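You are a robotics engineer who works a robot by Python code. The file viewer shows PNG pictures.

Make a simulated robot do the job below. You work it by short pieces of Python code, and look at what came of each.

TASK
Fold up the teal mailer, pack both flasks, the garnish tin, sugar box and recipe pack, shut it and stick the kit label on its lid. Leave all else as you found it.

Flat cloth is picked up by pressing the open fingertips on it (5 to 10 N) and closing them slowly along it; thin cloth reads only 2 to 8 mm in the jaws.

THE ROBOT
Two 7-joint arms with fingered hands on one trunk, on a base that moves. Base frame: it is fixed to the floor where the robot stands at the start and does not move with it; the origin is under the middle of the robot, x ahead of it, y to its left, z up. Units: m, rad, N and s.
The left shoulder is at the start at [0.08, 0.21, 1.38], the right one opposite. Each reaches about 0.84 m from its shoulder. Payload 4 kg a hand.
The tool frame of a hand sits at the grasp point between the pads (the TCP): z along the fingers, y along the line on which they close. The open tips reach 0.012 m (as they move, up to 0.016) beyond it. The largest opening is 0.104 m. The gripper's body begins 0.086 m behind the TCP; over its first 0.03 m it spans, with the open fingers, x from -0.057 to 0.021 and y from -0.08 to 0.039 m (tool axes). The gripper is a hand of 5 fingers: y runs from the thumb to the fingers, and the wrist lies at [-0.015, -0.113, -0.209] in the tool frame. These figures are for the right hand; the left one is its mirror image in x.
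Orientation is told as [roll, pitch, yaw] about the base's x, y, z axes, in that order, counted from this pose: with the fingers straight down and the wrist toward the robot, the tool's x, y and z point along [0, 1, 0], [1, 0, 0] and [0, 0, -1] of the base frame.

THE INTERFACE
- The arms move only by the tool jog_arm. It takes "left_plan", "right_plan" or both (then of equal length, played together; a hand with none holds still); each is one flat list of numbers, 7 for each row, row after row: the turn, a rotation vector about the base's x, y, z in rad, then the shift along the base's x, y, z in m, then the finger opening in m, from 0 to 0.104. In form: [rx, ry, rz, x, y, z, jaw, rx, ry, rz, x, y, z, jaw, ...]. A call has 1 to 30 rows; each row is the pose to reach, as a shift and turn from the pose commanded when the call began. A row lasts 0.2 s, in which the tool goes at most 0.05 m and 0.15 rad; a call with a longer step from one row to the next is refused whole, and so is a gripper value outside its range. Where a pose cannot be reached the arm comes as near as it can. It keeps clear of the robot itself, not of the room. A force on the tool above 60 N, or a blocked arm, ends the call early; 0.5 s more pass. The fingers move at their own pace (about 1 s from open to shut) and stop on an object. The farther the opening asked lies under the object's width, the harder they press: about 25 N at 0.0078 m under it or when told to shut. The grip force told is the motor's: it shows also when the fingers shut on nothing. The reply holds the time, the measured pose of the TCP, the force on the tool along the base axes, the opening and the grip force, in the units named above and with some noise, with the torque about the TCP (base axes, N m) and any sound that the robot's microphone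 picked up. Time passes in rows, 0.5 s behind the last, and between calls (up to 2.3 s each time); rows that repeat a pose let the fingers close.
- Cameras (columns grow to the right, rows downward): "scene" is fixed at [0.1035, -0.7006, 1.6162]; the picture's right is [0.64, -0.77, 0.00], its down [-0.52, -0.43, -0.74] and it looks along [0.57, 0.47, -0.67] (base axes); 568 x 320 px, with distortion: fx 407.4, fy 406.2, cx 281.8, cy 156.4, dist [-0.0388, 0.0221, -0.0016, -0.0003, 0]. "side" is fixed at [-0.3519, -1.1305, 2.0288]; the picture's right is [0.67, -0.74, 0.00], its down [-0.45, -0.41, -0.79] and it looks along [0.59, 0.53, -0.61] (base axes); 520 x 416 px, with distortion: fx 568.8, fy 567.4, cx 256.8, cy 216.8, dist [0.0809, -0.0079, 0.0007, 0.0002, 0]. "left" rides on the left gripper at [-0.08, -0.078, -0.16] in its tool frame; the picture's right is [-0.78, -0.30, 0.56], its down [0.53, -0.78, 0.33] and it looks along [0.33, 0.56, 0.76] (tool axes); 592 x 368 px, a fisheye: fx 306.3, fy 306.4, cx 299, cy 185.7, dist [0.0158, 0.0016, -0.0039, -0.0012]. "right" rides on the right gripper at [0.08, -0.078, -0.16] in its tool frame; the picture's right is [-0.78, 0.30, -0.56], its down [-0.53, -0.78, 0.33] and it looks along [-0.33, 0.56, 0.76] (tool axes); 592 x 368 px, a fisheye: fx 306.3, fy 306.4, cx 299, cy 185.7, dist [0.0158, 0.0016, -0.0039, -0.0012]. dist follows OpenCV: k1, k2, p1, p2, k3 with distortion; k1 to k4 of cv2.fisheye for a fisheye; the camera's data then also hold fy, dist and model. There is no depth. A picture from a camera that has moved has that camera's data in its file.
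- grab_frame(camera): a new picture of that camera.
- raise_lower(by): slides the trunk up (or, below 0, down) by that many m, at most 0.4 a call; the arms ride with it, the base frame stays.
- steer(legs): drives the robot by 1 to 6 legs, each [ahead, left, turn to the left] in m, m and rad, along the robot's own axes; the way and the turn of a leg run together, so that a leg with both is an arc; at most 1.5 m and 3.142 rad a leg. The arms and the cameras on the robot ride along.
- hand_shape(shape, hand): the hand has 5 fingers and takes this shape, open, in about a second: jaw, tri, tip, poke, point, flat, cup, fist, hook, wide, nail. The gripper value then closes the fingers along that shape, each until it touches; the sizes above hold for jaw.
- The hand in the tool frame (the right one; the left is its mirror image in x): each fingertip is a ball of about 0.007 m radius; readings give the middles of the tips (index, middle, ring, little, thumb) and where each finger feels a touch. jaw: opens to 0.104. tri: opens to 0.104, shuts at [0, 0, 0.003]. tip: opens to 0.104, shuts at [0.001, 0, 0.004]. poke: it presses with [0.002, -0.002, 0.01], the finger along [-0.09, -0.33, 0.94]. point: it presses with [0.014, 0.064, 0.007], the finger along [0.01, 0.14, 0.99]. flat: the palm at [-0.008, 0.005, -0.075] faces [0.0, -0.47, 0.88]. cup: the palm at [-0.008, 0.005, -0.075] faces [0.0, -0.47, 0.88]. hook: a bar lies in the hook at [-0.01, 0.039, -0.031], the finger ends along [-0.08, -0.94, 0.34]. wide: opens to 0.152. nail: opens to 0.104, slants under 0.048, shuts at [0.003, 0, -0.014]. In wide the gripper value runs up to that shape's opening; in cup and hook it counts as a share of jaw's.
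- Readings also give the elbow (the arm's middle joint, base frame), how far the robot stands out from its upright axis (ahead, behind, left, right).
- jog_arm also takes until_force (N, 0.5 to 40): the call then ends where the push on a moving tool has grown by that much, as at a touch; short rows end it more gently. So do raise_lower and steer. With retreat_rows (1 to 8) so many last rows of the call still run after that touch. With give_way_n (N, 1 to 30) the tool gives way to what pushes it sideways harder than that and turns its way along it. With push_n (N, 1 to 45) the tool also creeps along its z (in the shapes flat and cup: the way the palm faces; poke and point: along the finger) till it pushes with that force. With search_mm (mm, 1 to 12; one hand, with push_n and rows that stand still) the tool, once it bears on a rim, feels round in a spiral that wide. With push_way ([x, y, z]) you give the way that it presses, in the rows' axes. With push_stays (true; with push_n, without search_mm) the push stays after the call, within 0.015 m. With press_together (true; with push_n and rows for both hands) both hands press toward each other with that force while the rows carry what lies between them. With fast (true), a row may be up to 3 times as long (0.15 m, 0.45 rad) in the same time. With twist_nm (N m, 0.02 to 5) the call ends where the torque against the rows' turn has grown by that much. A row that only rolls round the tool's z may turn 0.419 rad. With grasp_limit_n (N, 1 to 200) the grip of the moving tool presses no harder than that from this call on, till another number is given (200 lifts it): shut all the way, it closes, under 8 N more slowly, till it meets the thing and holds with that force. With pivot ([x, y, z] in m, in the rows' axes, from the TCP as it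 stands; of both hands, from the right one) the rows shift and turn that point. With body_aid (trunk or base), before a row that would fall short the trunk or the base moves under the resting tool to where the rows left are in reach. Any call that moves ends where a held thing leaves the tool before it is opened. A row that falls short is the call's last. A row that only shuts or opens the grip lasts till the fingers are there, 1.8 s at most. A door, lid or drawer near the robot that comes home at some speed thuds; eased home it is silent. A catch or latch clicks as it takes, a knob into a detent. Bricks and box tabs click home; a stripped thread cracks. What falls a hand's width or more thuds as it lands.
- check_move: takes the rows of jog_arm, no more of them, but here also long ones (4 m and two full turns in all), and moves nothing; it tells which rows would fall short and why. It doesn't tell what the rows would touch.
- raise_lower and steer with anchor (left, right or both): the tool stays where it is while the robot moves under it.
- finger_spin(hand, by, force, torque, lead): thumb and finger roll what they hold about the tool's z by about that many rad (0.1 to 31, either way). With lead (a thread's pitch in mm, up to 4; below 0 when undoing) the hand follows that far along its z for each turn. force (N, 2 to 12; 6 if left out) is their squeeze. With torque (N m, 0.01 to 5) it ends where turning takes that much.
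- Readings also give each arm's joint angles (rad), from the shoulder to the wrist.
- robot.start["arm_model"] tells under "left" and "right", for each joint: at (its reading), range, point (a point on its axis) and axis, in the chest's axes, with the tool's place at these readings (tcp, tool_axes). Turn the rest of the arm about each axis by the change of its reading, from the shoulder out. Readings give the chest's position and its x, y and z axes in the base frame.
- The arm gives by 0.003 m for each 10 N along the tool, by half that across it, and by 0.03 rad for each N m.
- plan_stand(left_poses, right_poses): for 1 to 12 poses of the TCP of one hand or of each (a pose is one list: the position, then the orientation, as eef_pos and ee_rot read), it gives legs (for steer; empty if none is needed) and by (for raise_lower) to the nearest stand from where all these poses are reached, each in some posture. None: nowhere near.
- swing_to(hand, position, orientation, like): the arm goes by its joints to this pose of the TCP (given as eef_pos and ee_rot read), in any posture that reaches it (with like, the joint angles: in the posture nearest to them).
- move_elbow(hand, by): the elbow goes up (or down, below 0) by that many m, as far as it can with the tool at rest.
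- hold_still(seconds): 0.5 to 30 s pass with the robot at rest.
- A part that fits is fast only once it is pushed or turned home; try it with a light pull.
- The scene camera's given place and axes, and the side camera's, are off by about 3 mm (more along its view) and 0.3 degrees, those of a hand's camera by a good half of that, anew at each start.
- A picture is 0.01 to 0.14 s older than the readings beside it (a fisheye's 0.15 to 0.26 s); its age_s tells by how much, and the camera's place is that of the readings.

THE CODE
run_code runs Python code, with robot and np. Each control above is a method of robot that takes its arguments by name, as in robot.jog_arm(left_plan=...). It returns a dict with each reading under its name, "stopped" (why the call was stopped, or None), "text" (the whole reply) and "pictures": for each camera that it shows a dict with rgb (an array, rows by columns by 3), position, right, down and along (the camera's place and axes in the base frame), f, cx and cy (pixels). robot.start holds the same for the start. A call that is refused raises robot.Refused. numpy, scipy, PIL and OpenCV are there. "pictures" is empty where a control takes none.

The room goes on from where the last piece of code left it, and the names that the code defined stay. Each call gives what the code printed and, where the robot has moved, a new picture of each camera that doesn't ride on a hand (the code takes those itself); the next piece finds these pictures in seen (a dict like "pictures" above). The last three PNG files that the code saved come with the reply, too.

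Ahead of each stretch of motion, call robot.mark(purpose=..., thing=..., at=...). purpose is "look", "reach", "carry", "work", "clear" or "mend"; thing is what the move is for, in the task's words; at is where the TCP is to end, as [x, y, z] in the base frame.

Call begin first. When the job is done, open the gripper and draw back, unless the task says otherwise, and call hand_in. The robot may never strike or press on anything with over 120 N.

Request:
begin()

```text
The code runs in /workdir/runs/start0.
time_s: 0.0
left_eef_pos: [0.5931, 0.0196, 1.0946]
left_ee_rot: [0.002, 0.003, 0.0]
left_contact_force: [0.4, 0.4, 0.2]
left_wrist_torque: [0.0, -0.03, -0.02]
left_opening: 0.1037
left_grasp_force: 0.1
left_shape: jaw
left_fingertips: [[-0.0055, 0.0581, 0.0031], [0.0113, 0.0593, 0.0035], [0.0281, 0.0596, 0.0003], [0.0432, 0.0575, -0.0189], [-0.0003, -0.059, 0.0024]]
left_joint angles: [-0.326, 0.717, -0.14, 1.37, -0.18, -1.494, 0.419]
left_elbow: [0.2548, 0.1534, 1.1412]
right_eef_pos: [0.3164, -0.3794, 1.1186]
right_ee_rot: [0.002, 0.002, 0.0]
right_contact_force: [0.3, -0.2, 0.3]
right_wrist_torque: [-0.01, -0.01, 0.04]
right_opening: 0.1034
right_grasp_force: 0.1
right_shape: jaw
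right_fingertips: [[0.0055, 0.0578, 0.0024], [-0.0102, 0.0587, 0.0037], [-0.0273, 0.0589, -0.0006], [-0.0428, 0.0566, -0.0196], [0.0006, -0.0587, 0.0018]]
right_joint angles: [0.873, 0.223, 0.129, 2.241, 0.565, -2.012, -0.641]
right_elbow: [0.1134, -0.2441, 1.0834]
trunk travel left (down, up): [-0.755, 0.085]
robot x, y, heading: [0.0003, -0.0016, -0.001]
stands out: [0.668, 0.27, 0.291, 0.444]
chest position: [0.0036, -0.0014, 1.3797]
chest axes: [[1.0, 0.0, -0.0022], [0.0, 1.0, 0.0009], [0.0022, -0.0009, 1.0]]
at 0 s; pictures: scene, side
```

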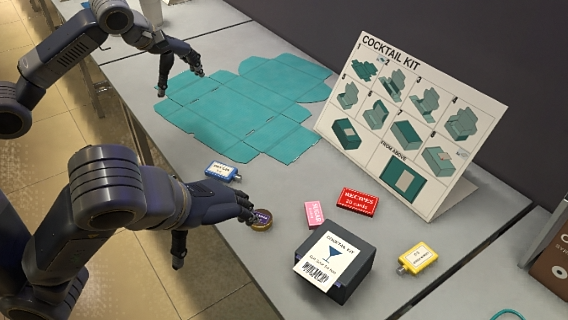

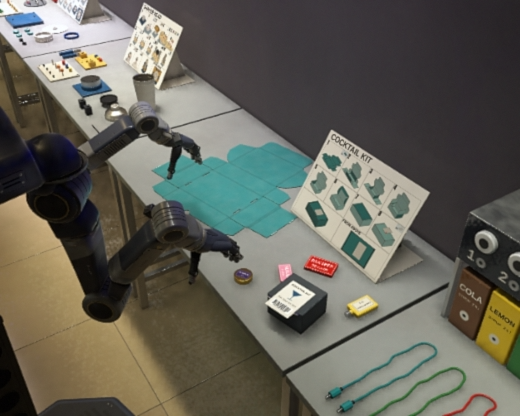

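```python
from PIL import Image
import cv2, json
print(robot.start.keys())
print(robot.start['arm_model'])
P={}
for c in ['scene','side','left','right']:
    r=robot.grab_frame(camera=c)
    print(r.keys(), r['text'])
    P[c]=r['pictures'][c]
    print({k:v for k,v in P[c].items() if k!='rgb'})
def save(name,rgb,s=1,crop=None):
    im=Image.fromarray(np.asarray(rgb).astype(np.uint8))
    if crop: im=im.crop(crop)
    im=im.resize((int(im.width*s),int(im.height*s)),Image.LANCZOS)
    im.save(name)
save('scene.png',P['scene']['rgb'],3)
save('left.png',P['left']['rgb'],2.5)
save('right.png',P['right']['rgb'],2.5)
```

```text
dict_keys(['stopped', 'text', 'time_s', 'left_eef_pos', 'left_ee_rot', 'left_contact_force', 'left_wrist_torque', 'left_opening', 'left_grasp_force', 'left_shape', 'left_fingertips', 'left_joint angles', 'left_elbow', 'right_eef_pos', 'right_ee_rot', 'right_contact_force', 'right_wrist_torque', 'right_opening', 'right_grasp_force', 'right_shape', 'right_fingertips', 'right_joint angles', 'right_elbow', 'trunk travel left (down, up)', 'robot x, y, heading', 'stands out', 'chest position', 'chest axes', 'pictures', 'arm_model'])
{'left': {'at': [-0.32585, 0.71698, -0.1398, 1.37078, -0.17942, -1.49418, 0.4187], 'range': [[-1.8675, 1.8675], [-1.15192, 2.16421], [-2.56563, 2.56563], [0.03491, 2.56563], [-2.86234, 2.86234], [-2.00713, 2.00713], [-3.00197, 3.00197]], 'point': [[0.0768, 0.2113, 0.0701], [0.077, 0.2112, 0.0001], [0.1332, 0.1922, -0.0676], [0.251, 0.1553, -0.2386], [0.3155, 0.1191, -0.1743], [0.473, 0.0365, -0.0743], [0.5153, 0.0365, -0.13]], 'axis': [[-0.0022, 0.0009, 1.0], [-0.3201, -0.9474, 0.0001], [-0.6242, 0.211, 0.7522], [-0.4163, -0.9046, -0.0917], [-0.772, 0.4049, -0.49], [-0.3238, -0.9139, -0.245], [-0.6045, 0.0007, 0.7966]], 'slides':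 [False, False, False, False, False, False, False], 'tcp': [0.5872, 0.0213, -0.2831], 'tool_axes': [[0.0, 1.0, -0.0009], [1.0, 0.0001, 0.0034], [0.0034, -0.0009, -1.0]]}, 'right': {'at': [0.87301, 0.22323, 0.12968, 2.241, 0.56479, -2.01219, -0.64054], 'range': [[-1.8675, 1.8675], [-1.15192, 2.16421], [-2.56563, 2.56563], [0.03491, 2.56563], [-2.86234, 2.86234], [-2.00713, 2.00713], [-3.00197, 3.00197]], 'point': [[0.0768, -0.2087, 0.0704], [0.077, -0.2088, 0.0004], [0.09, -0.2241, -0.0873], [0.1099, -0.2434, -0.2964], [0.1318, -0.2824, -0.2091], [0.1969, -0.3925, -0.0502], [0.2392, -0.3925, -0.106]], 'axis': [[0.0022, -0.0009, -1.0], [-0.7663, -0.6425, -0.0011], [0.1443, -0.1704, -0.9747], [-0.8408, -0.5405, -0.03], [0.3192, -0.5398, 0.7789], [-0.4762, -0.802, -0.3606], [0.6045, -0.0007, -0.7966]], 'slides': [False, False, False, False, False, False, False], 'tcp': [0.3111, -0.3776, -0.2591], 'tool_axes': [[0.0002, 1.0, -0.0007], [1.0, -0.0001, 0.0033], [0.0033, -0.0007, -1.0]]}}
dict_keys(['stopped', 'text', 'taken', 'pictures']) taken
{'position': array([ 0.1035, -0.7006,  1.6162]), 'right': array([ 0.6385, -0.7696,  0.    ]), 'down': array([-0.518 , -0.4298, -0.7396]), 'along': array([ 0.5692,  0.4723, -0.6731]), 'f': 407.4, 'cx': 281.8, 'cy': 156.4, 'fy': 406.2, 'dist': array([-0.0388,  0.0221, -0.0016, -0.0003,  0.    ]), 'model': 'radial', 'age_s': 0.043}
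dict_keys(['stopped', 'text', 'taken', 'pictures']) taken
{'position': array([-0.3519, -1.1305,  2.0288]), 'right': array([ 0.6702, -0.7422,  0.    ]), 'down': array([-0.452 , -0.4081, -0.7932]), 'along': array([ 0.5888,  0.5316, -0.6089]), 'f': 568.8, 'cx': 256.8, 'cy': 216.8, 'fy': 567.4, 'dist': array([ 0.0809, -0.0079,  0.0007,  0.0002,  0.    ]), 'model': 'radial', 'age_s': 0.046}
dict_keys(['stopped', 'text', 'taken', 'pictures']) taken
{'position': array([ 0.5147, -0.0584,  1.2544]), 'right': array([-0.2966, -0.7751, -0.5578]), 'down': array([-0.7759,  0.5362, -0.3325]), 'along': array([ 0.5568,  0.3342, -0.7605]), 'f': 306.3, 'cx': 299.0, 'cy': 185.7, 'fy': 306.4, 'dist': array([ 0.0158,  0.0016, -0.0039, -0.0012]), 'model': 'fisheye', 'age_s': 0.186}
dict_keys(['stopped', 'text', 'taken', 'pictures']) taken
{'position': array([ 0.2392, -0.298 ,  1.2781]), 'right': array([ 0.2953, -0.7771,  0.5558]), 'down': array([-0.7773, -0.5337, -0.3331]), 'along': array([ 0.5555, -0.3337, -0.7616]), 'f': 306.3, 'cx': 299.0, 'cy': 185.7, 'fy': 306.4, 'dist': array([ 0.0158,  0.0016, -0.0039, -0.0012]), 'model': 'fisheye', 'age_s': 0.225}
at 0 s; pictures: scene.png, left.png, right.png
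```

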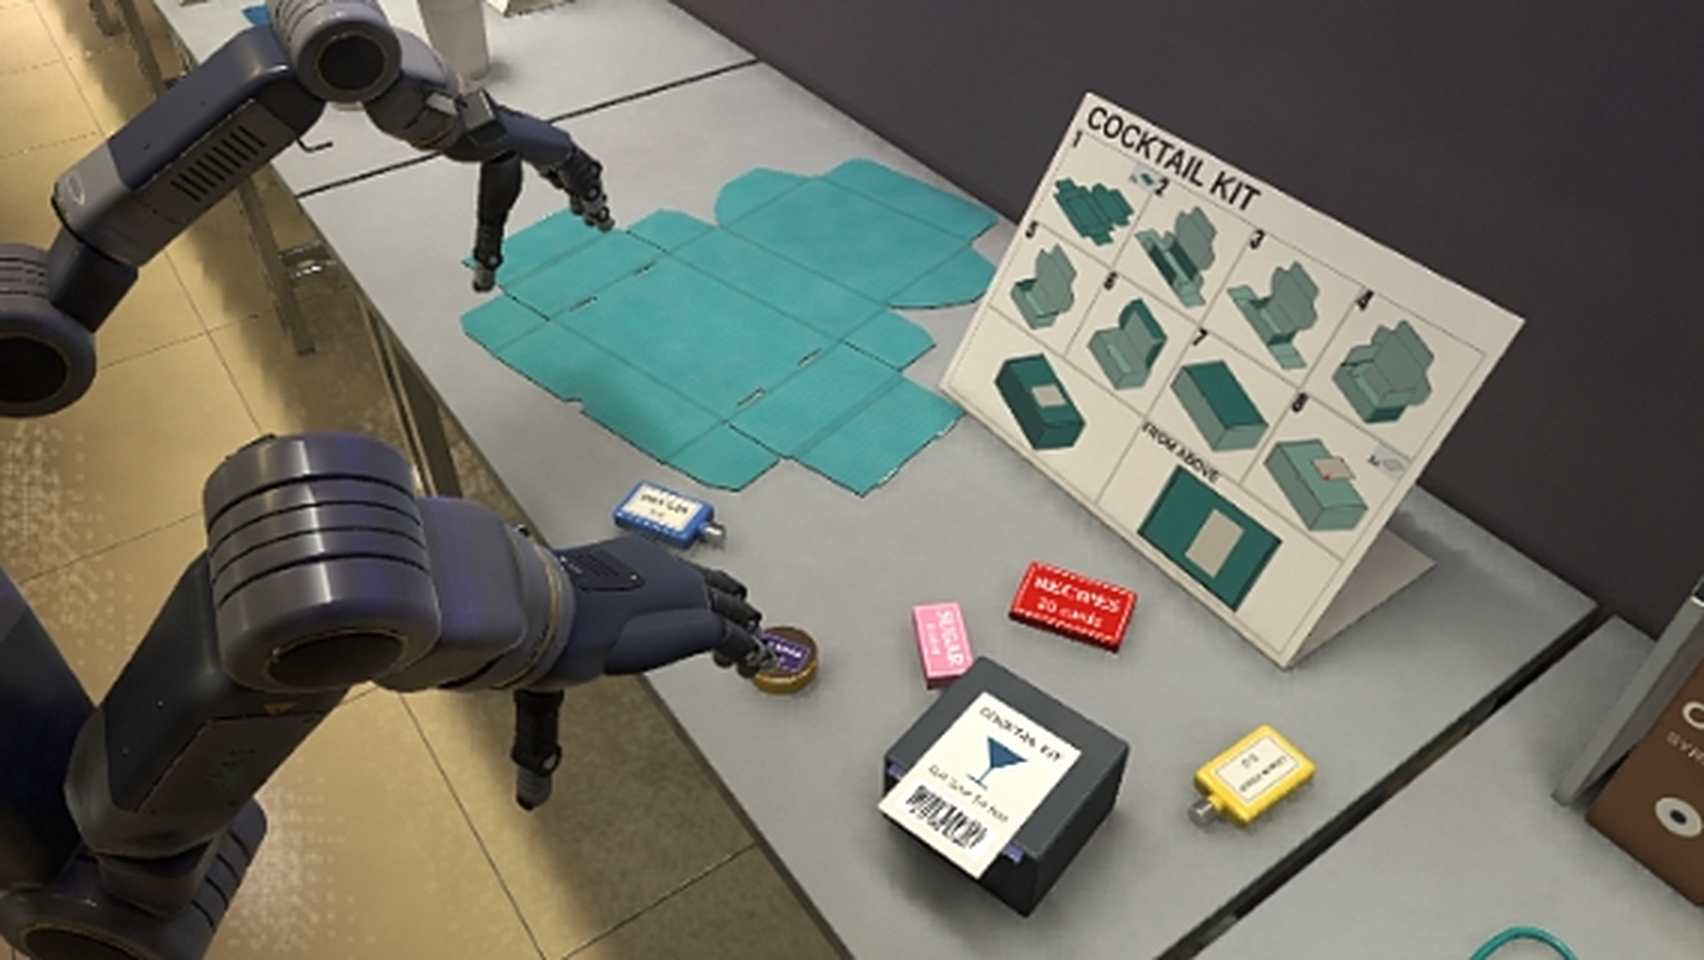

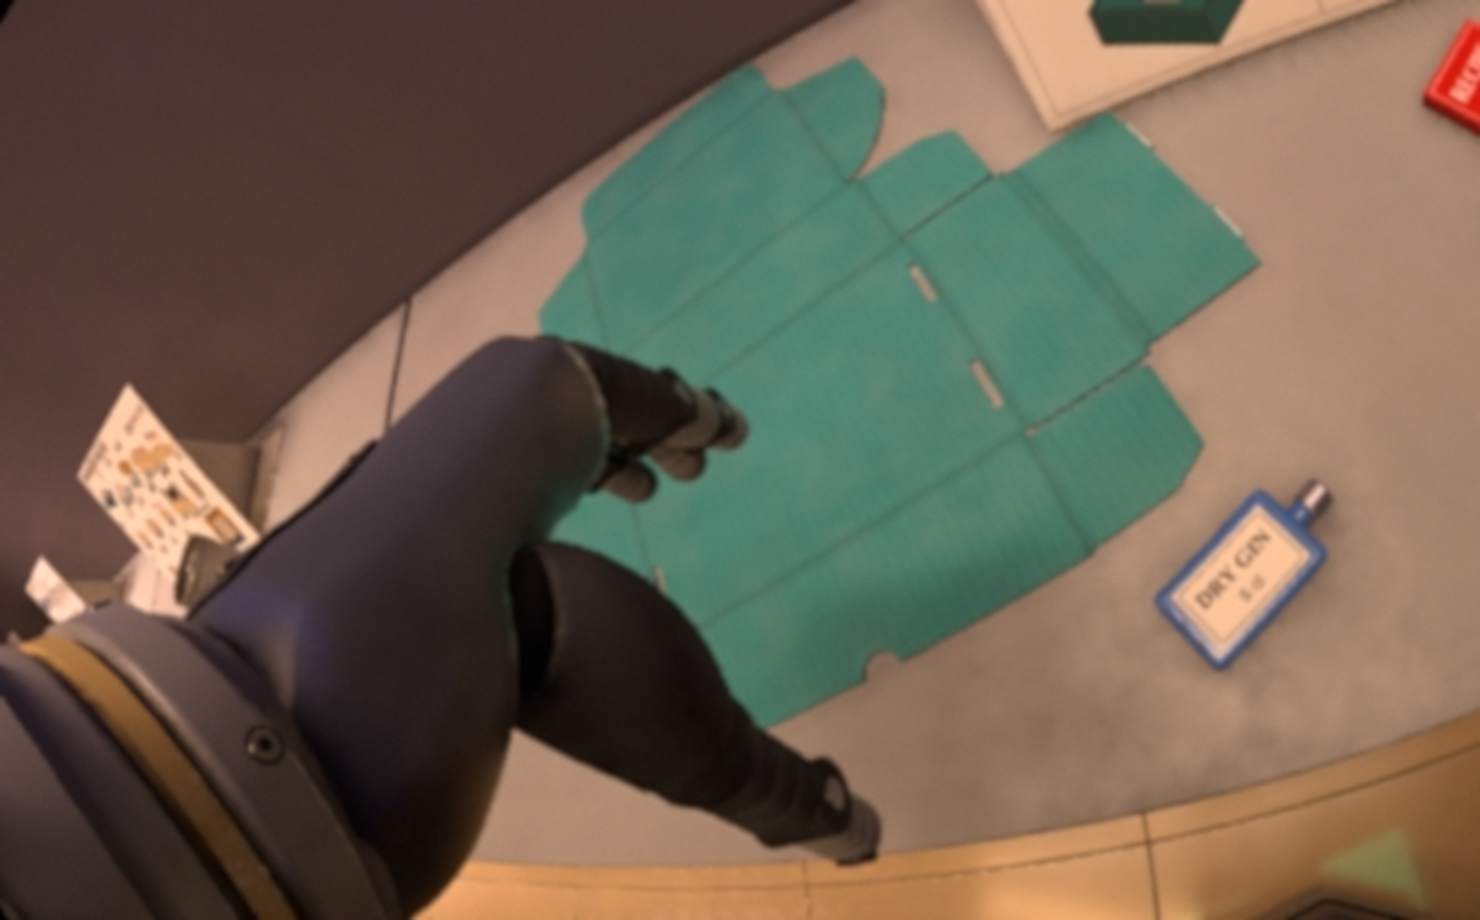

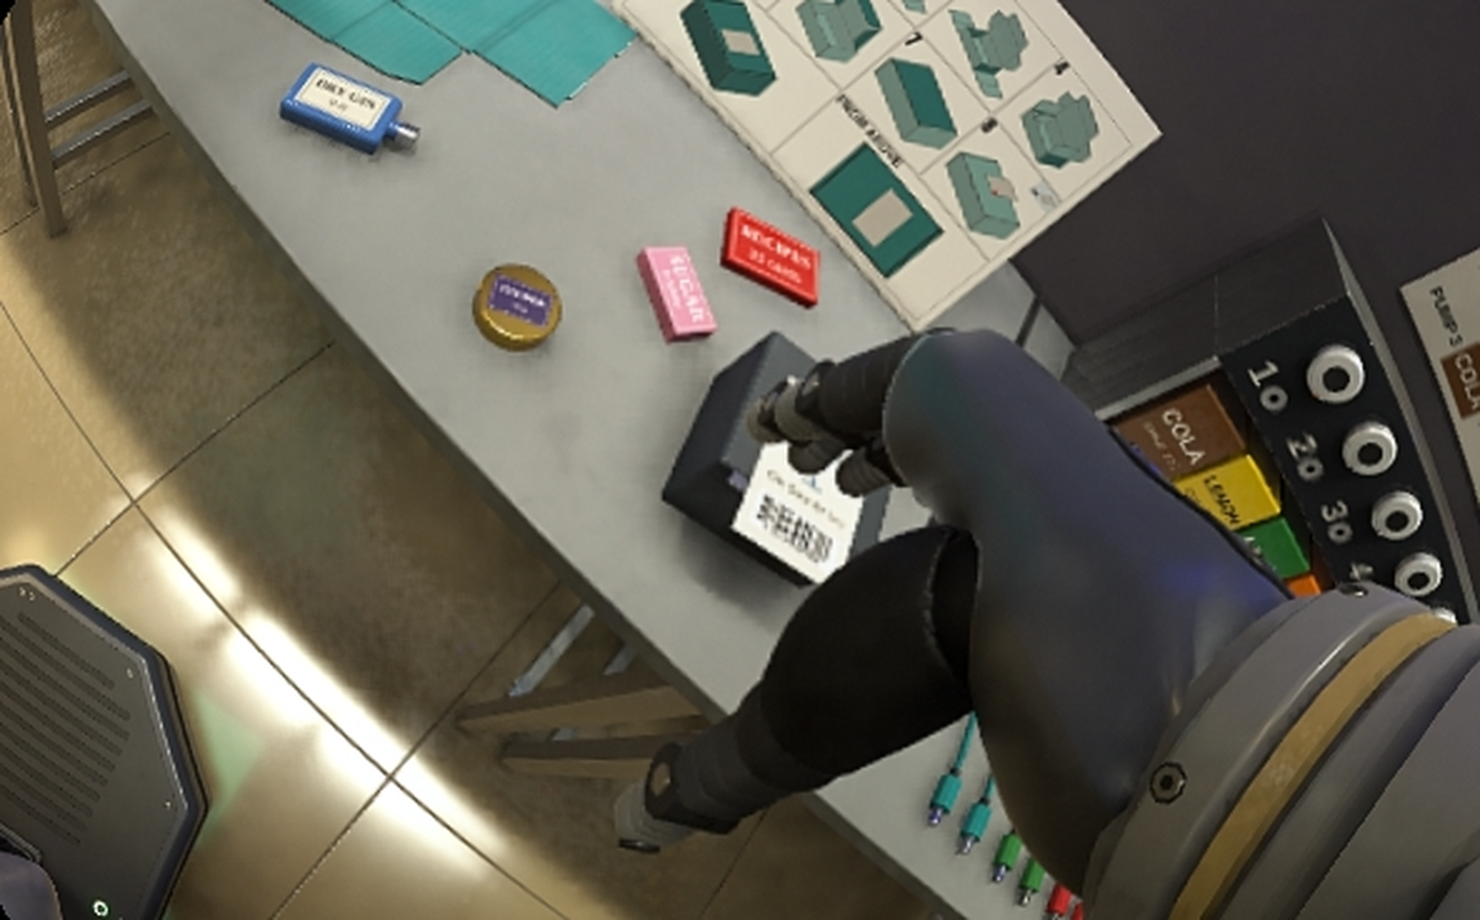

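```python
def grab(c,n=1):
    acc=None
    for i in range(n):
        p=robot.grab_frame(camera=c)['pictures'][c]
        a=np.asarray(p['rgb']).astype(np.float32)
        acc=a if acc is None else acc+a
    p=dict(p); p['rgb']=acc/n
    return p
def proj(p,X):
    X=np.atleast_2d(np.array(X,float))-p['position']
    R=np.array([p['right'],p['down'],p['along']])
    c=X@R.T
    d=p['dist']
    if p['model']=='fisheye':
        r=np.hypot(c[:,0],c[:,1]); th=np.arctan2(r,c[:,2])
        td=th*(1+d[0]*th**2+d[1]*th**4+d[2]*th**6+d[3]*th**8)
        s=td/np.maximum(r,1e-9)
        x=c[:,0]*s;y=c[:,1]*s
    else:
        a=c[:,0]/c[:,2];b=c[:,1]/c[:,2];r2=a*a+b*b
        k=1+d[0]*r2+d[1]*r2**2+d[4]*r2**3
        x=a*k+2*d[2]*a*b+d[3]*(r2+2*a*a); y=b*k+d[2]*(r2+2*b*b)+2*d[3]*a*b
    return np.stack([p['f']*x+p['cx'],p['fy']*y+p['cy']],1)
def ray(p,uv):
    uv=np.array(uv,float).reshape(-1,1,2)
    K=np.array([[p['f'],0,p['cx']],[0,p['fy'],p['cy']],[0,0,1]])
    if p['model']=='fisheye':
        x=(uv[:,0,0]-p['cx'])/p['f'];y=(uv[:,0,1]-p['cy'])/p['fy']
        td=np.hypot(x,y);th=td.copy();d=p['dist']
        for i in range(20):
            th=td/(1+d[0]*th**2+d[1]*th**4+d[2]*th**6+d[3]*th**8)
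        s=np.sin(th)/np.maximum(td,1e-9)
        c=np.stack([x*s,y*s,np.cos(th)],1)
    else:
        n=cv2.undistortPoints(uv,K,np.array(p['dist'],float))[:,0]
        c=np.c_[n,np.ones(len(n))]
    R=np.array([p['right'],p['down'],p['along']])
    v=c@R
    return v/np.linalg.norm(v,axis=1,keepdims=True)
def onz(p,uv,z):
    v=ray(p,uv); t=(z-p['position'][2])/v[:,2]
    return p['position']+v*t[:,None]
def tri(obs):
    A=np.zeros((3,3));b=np.zeros(3)
    L=[]
    for p,uv in obs:
        v=ray(p,uv)[0];M=np.eye(3)-np.outer(v,v);A+=M;b+=M@p['position'];L.append((M,p['position']))
    X=np.linalg.solve(A,b)
    return X,[round(float(np.linalg.norm(M@(X-o))),4) for M,o in L]
P={c:grab(c,12) for c in ['scene','side','left','right']}
save('card1.png',P['scene']['rgb'],7,(310,25,515,228))
save('card2.png',P['right']['rgb'],7,(240,0,470,135))
save('side.png',P['side']['rgb'],5,(130,110,440,350))
np.set_printoptions(precision=4,suppress=True,linewidth=160)
```

```text
at 0 s; pictures: card1.png, card2.png, side.png
```

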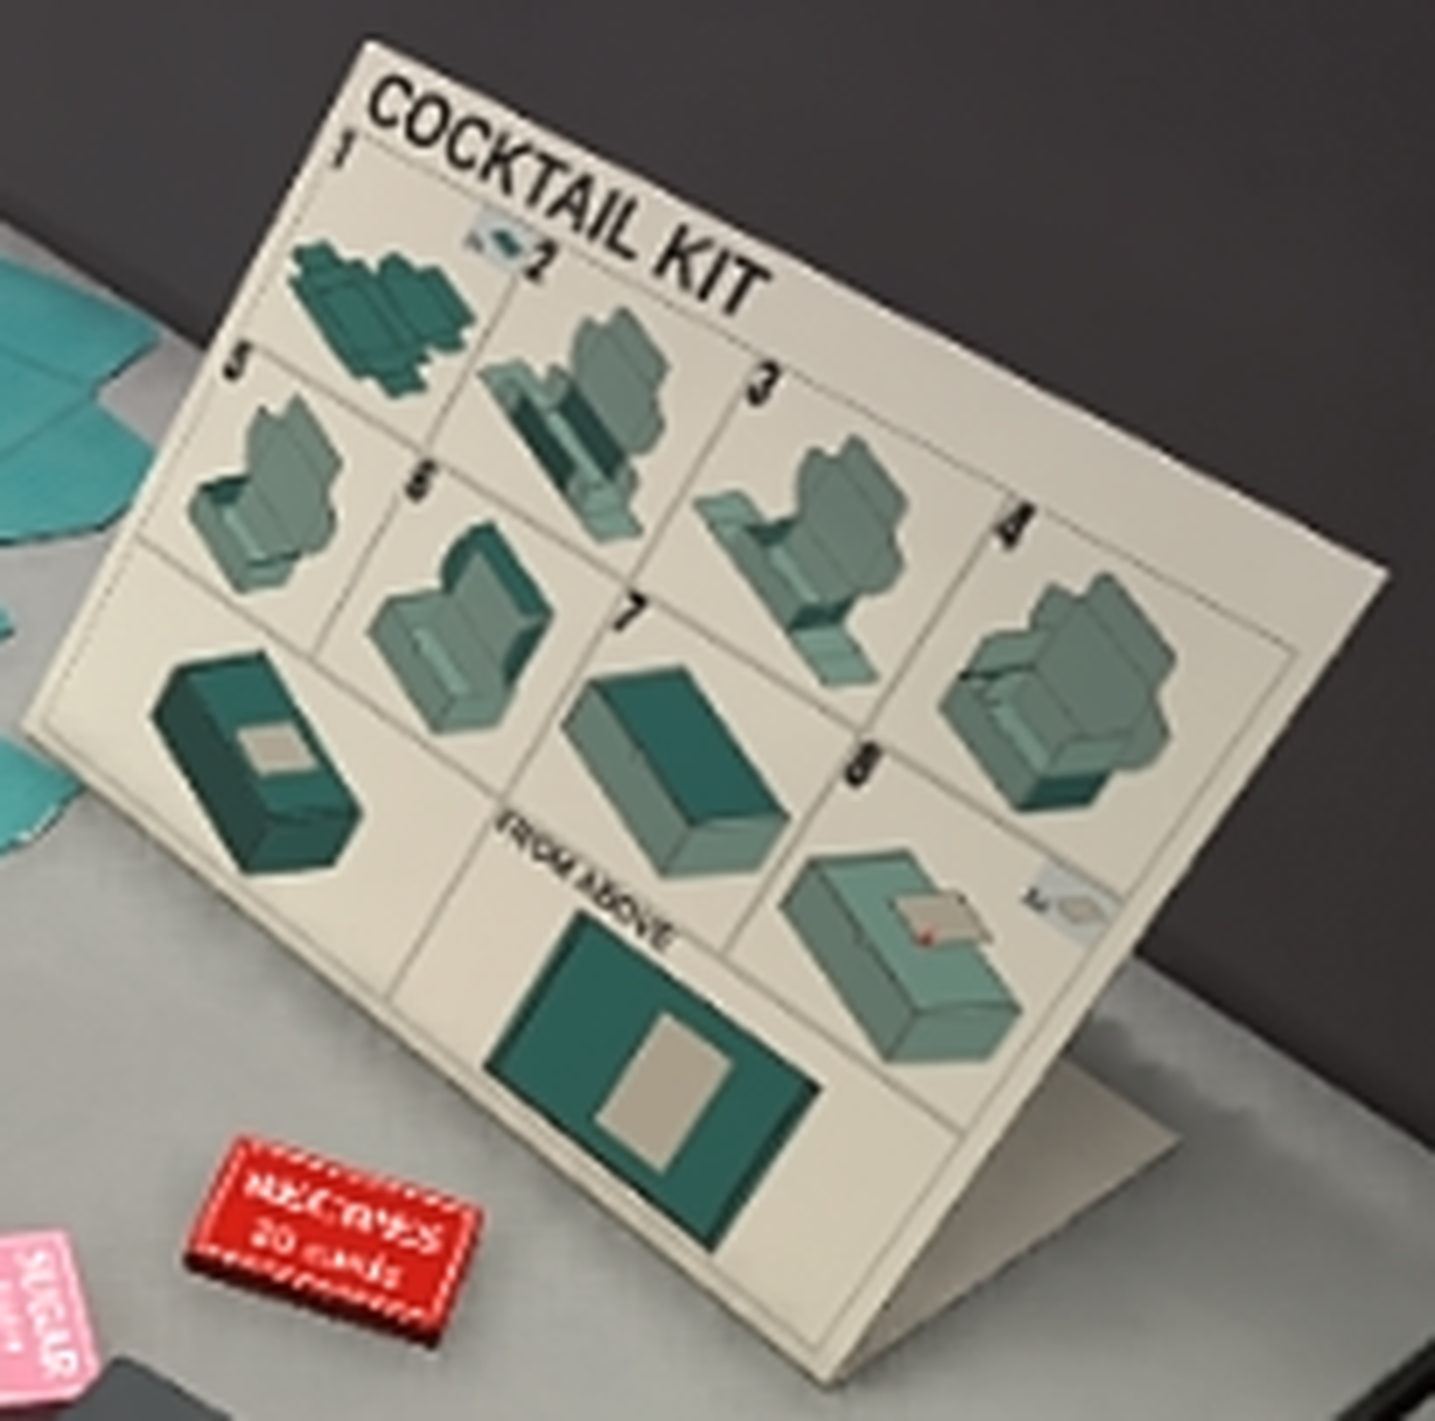

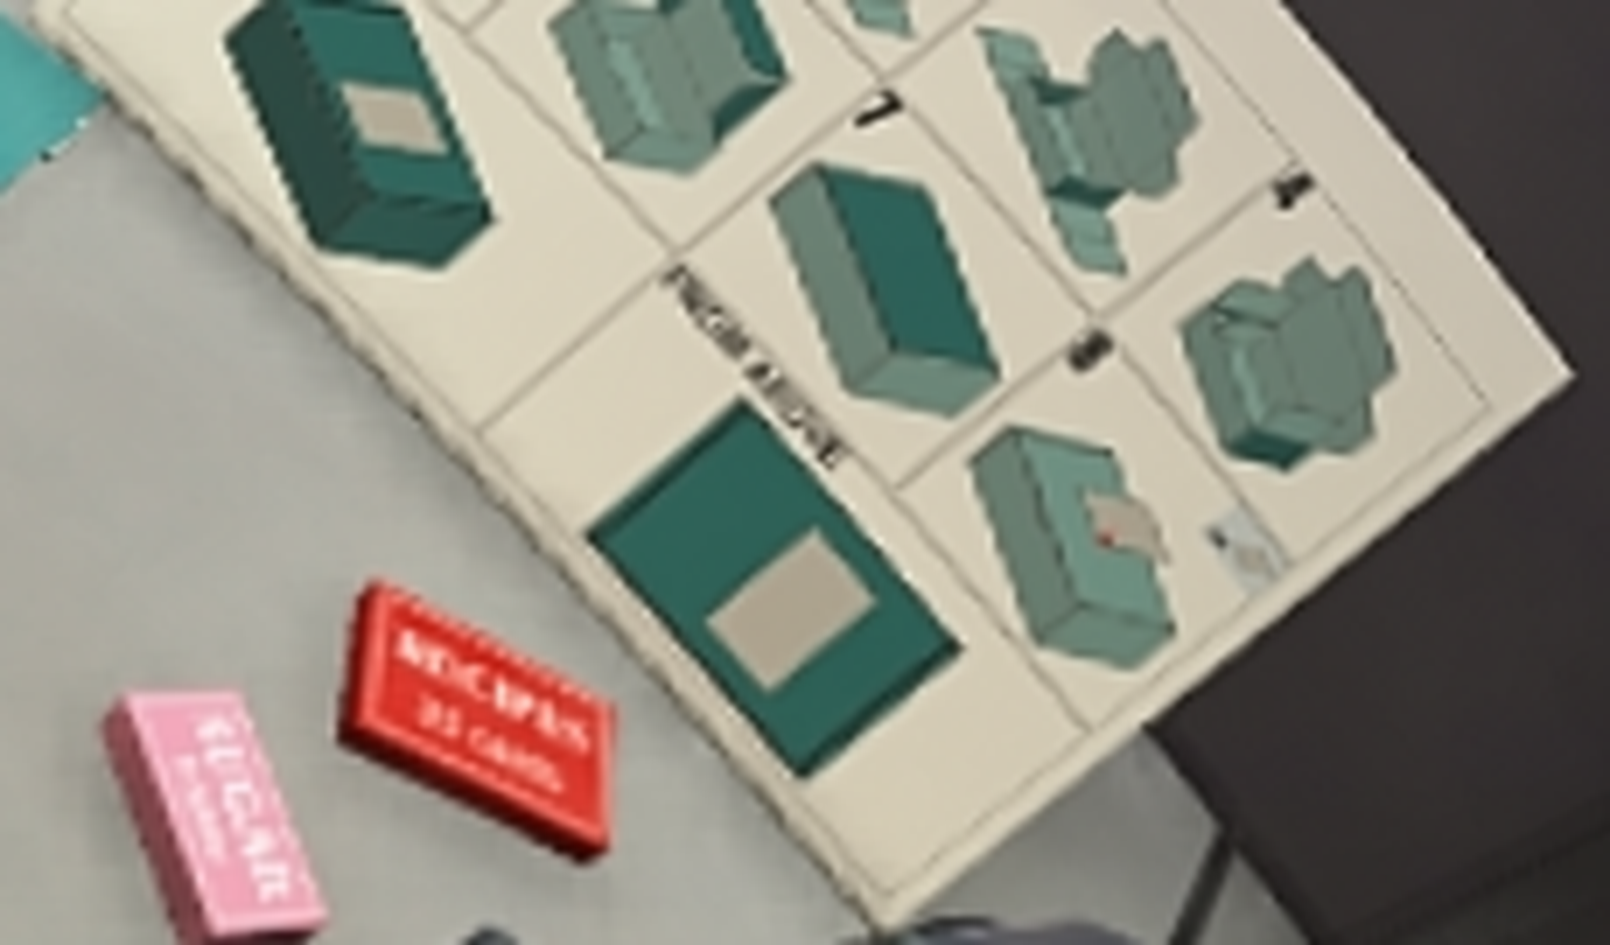

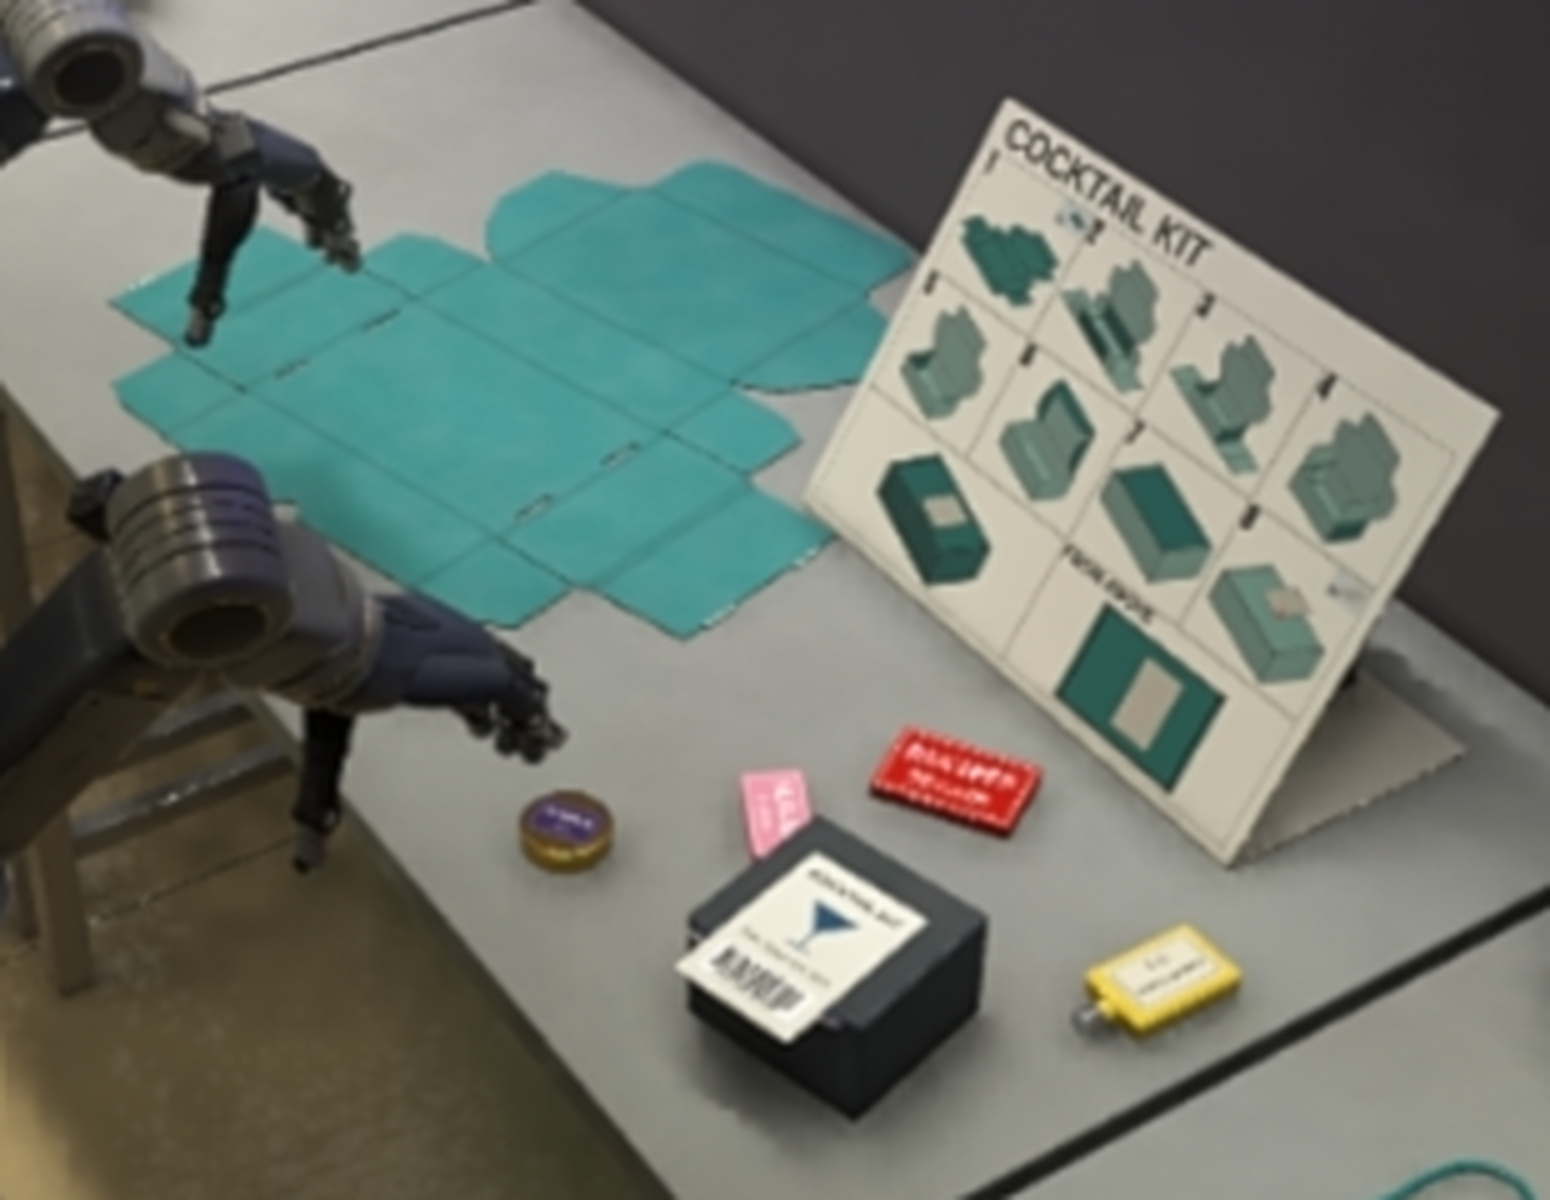

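```python
def U(u,v,s,c=(0,0)): return ((u+.5)/s-.5+c[0],(v+.5)/s-.5+c[1])
sc,sd,lf,rt=P['scene'],P['side'],P['left'],P['right']
print(tri([(sc,U(727,425,3)),(sd,U(493,537,5,(130,110))),(lf,U(1030,432,2.5))]))
print(tri([(sc,U(844,341,3)),(sd,U(664,432,5,(130,110))),(lf,U(904,238,2.5))]))
print(tri([(sc,U(863,495,3)),(sd,U(685,637,5,(130,110))),(lf,U(1262,263,2.5)),(rt,U(557,106,2.5))]))
print(tri([(sc,U(549,319,3)),(sd,U(243,389,5,(130,110)))]))
print(tri([(sc,U(670,251,3)),(sd,U(415,299,5,(130,110)))]))
```

```text
(array([ 0.7034, -0.0535,  0.8749]), [0.0035, 0.0036, 0.0002])
(array([ 0.8716, -0.0564,  0.8764]), [0.0047, 0.0051, 0.0003])
(array([ 0.7081, -0.216 ,  0.8779]), [0.0031, 0.0038, 0.0014, 0.0021])
(array([0.7227, 0.224 , 0.8589]), [0.0034, 0.0034])
(array([0.8554, 0.1753, 0.8962]), [0.0058, 0.0058])
at 0 s; pictures: none, as the robot has not moved
```

```python
from PIL import ImageDraw
def topview(p,z,x0,x1,y0,y1,res=0.0006,grid=0.05,name=None,gain=1.0):
    xs=np.arange(x1,x0,-res); ys=np.arange(y1,y0,-res)
    Xg,Yg=np.meshgrid(xs,ys,indexing='ij')
    pts=np.c_[Xg.ravel(),Yg.ravel(),np.full(Xg.size,z)]
    uv=proj(p,pts).astype(np.float32)
    img=cv2.remap(np.asarray(p['rgb'],np.float32),uv[:,0].reshape(Xg.shape),uv[:,1].reshape(Xg.shape),cv2.INTER_CUBIC)
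    im=Image.fromarray(np.clip(img*gain,0,255).astype(np.uint8))
    d=ImageDraw.Draw(im)
    if grid:
        for x in np.arange(np.ceil(x0/grid)*grid,x1,grid):
            v=(x1-x)/res; d.text((2,v-5),'%.2f'%x,fill=(255,255,0))
            for y in np.arange(np.ceil(y0/grid)*grid,y1,grid):
                u=(y1-y)/res; d.line([u-3,v,u+3,v],fill=(255,0,0)); d.line([u,v-3,u,v+3],fill=(255,0,0))
        for y in np.arange(np.ceil(y0/grid)*grid,y1,grid):
            d.text(((y1-y)/res-12,2),'%.2f'%y,fill=(255,255,0))
    if name: im.save(name)
    return im
topview(sc,0.876,0.5,1.25,-0.35,0.45,name='t1.png')
topview(lf,0.876,0.5,1.25,-0.35,0.45,name='t2.png')
topview(sd,0.876,0.5,1.25,-0.35,0.45,name='t3.png')
```

```text
at 0 s; pictures: t1.png, t2.png, t3.png
```

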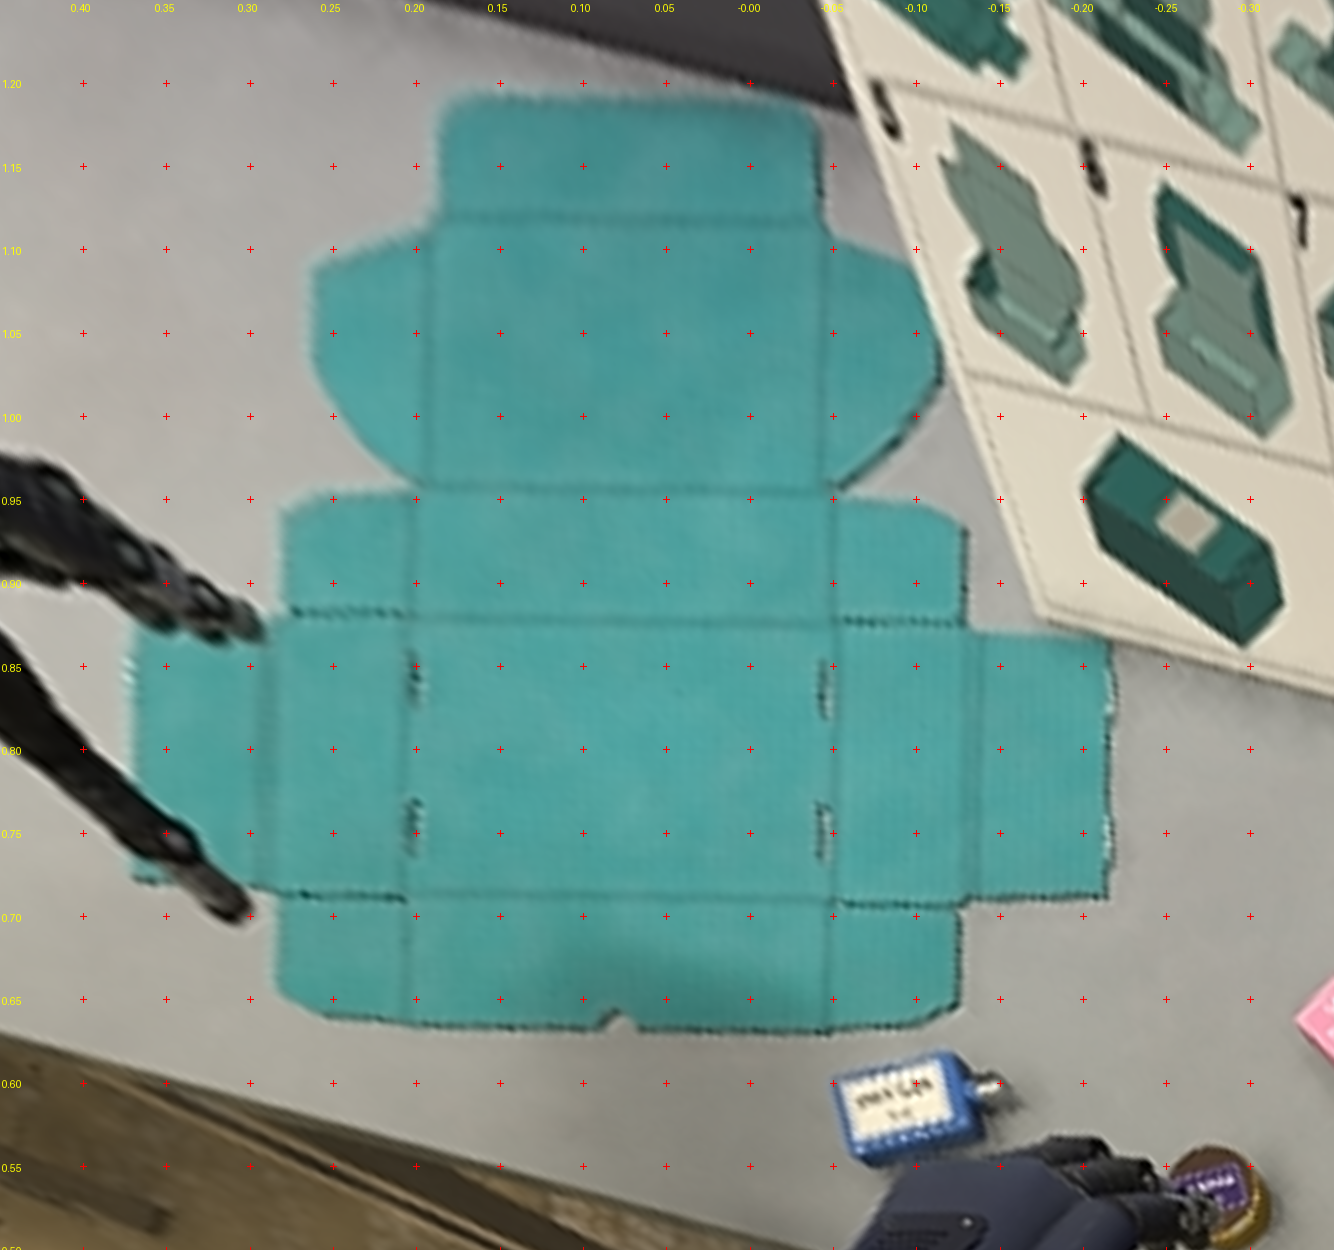

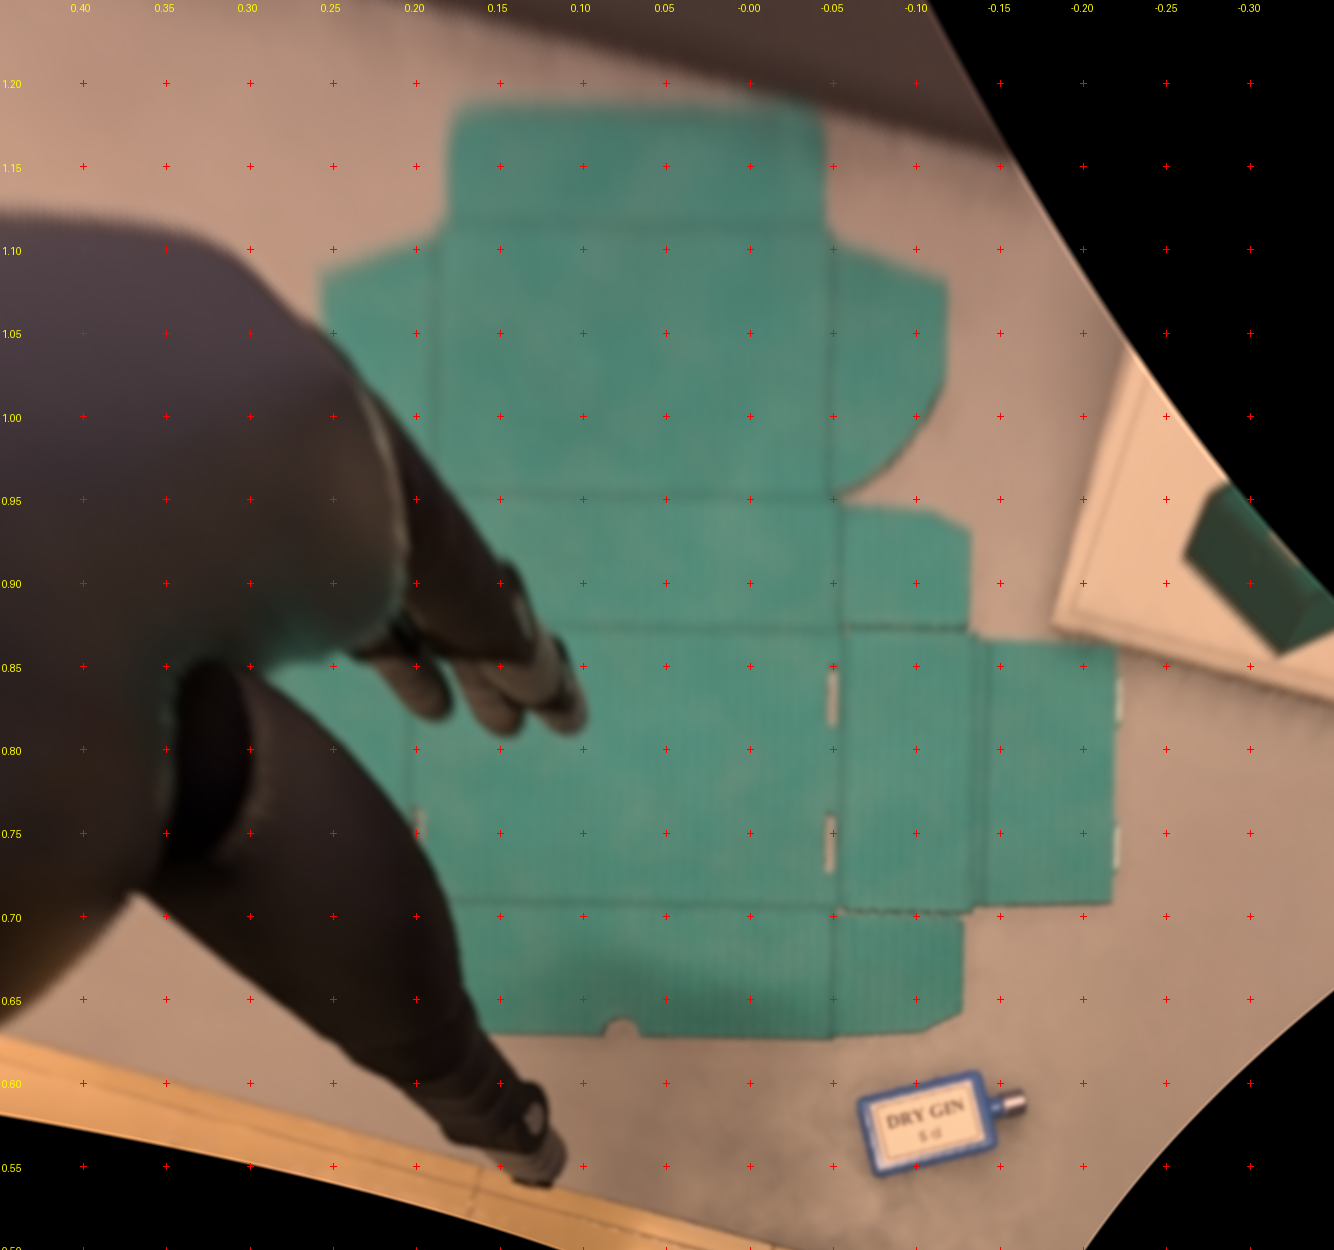

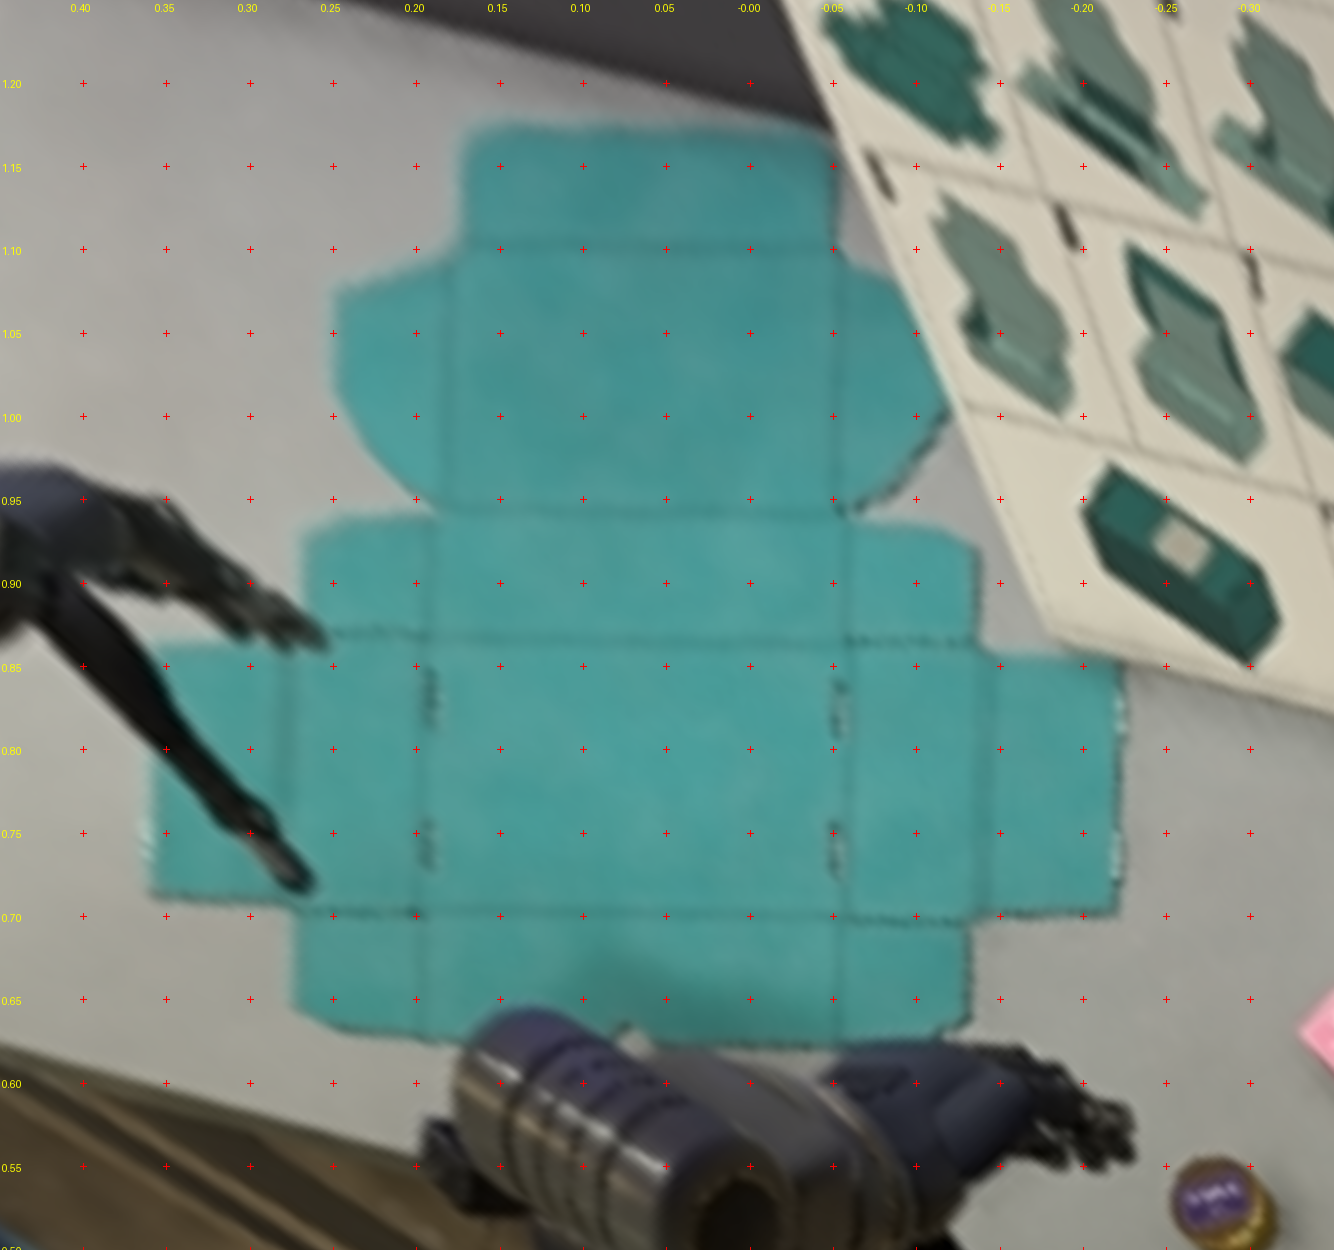

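```python
g=(np.clip(sd['rgb']/255,0,1)**0.5*255)
im=Image.fromarray(g.astype(np.uint8)).resize((1560,1248),Image.LANCZOS)
d=ImageDraw.Draw(im)
def mark(d,p,X,s,c=(0,0),col=(255,0,0),txt=None,r=4):
    for uv in proj(p,X):
        u=(uv[0]-c[0]+.5)*s-.5; v=(uv[1]-c[1]+.5)*s-.5
        d.ellipse([u-r,v-r,u+r,v+r],outline=col)
        if txt: d.text((u+5,v),txt,fill=col)
for z in [0.3,0.6,0.876,1.1,1.38]:
    for x in [0,0.1,0.2,0.3]:
        mark(d,sd,[x,0,z],3,txt='%.1f,%.2f'%(x,z),col=(255,255,0) if z==0.876 else (255,0,0))
im.save('a.png')
topview(sc,0.876,0.25,1.3,-0.9,0.8,res=0.0012,grid=0.1,name='t1.png')
topview(rt,0.876,0.25,1.0,-0.9,0.2,res=0.0008,grid=0.05,name='t2.png')
```

```text
at 0 s; pictures: a.png, t1.png, t2.png
```

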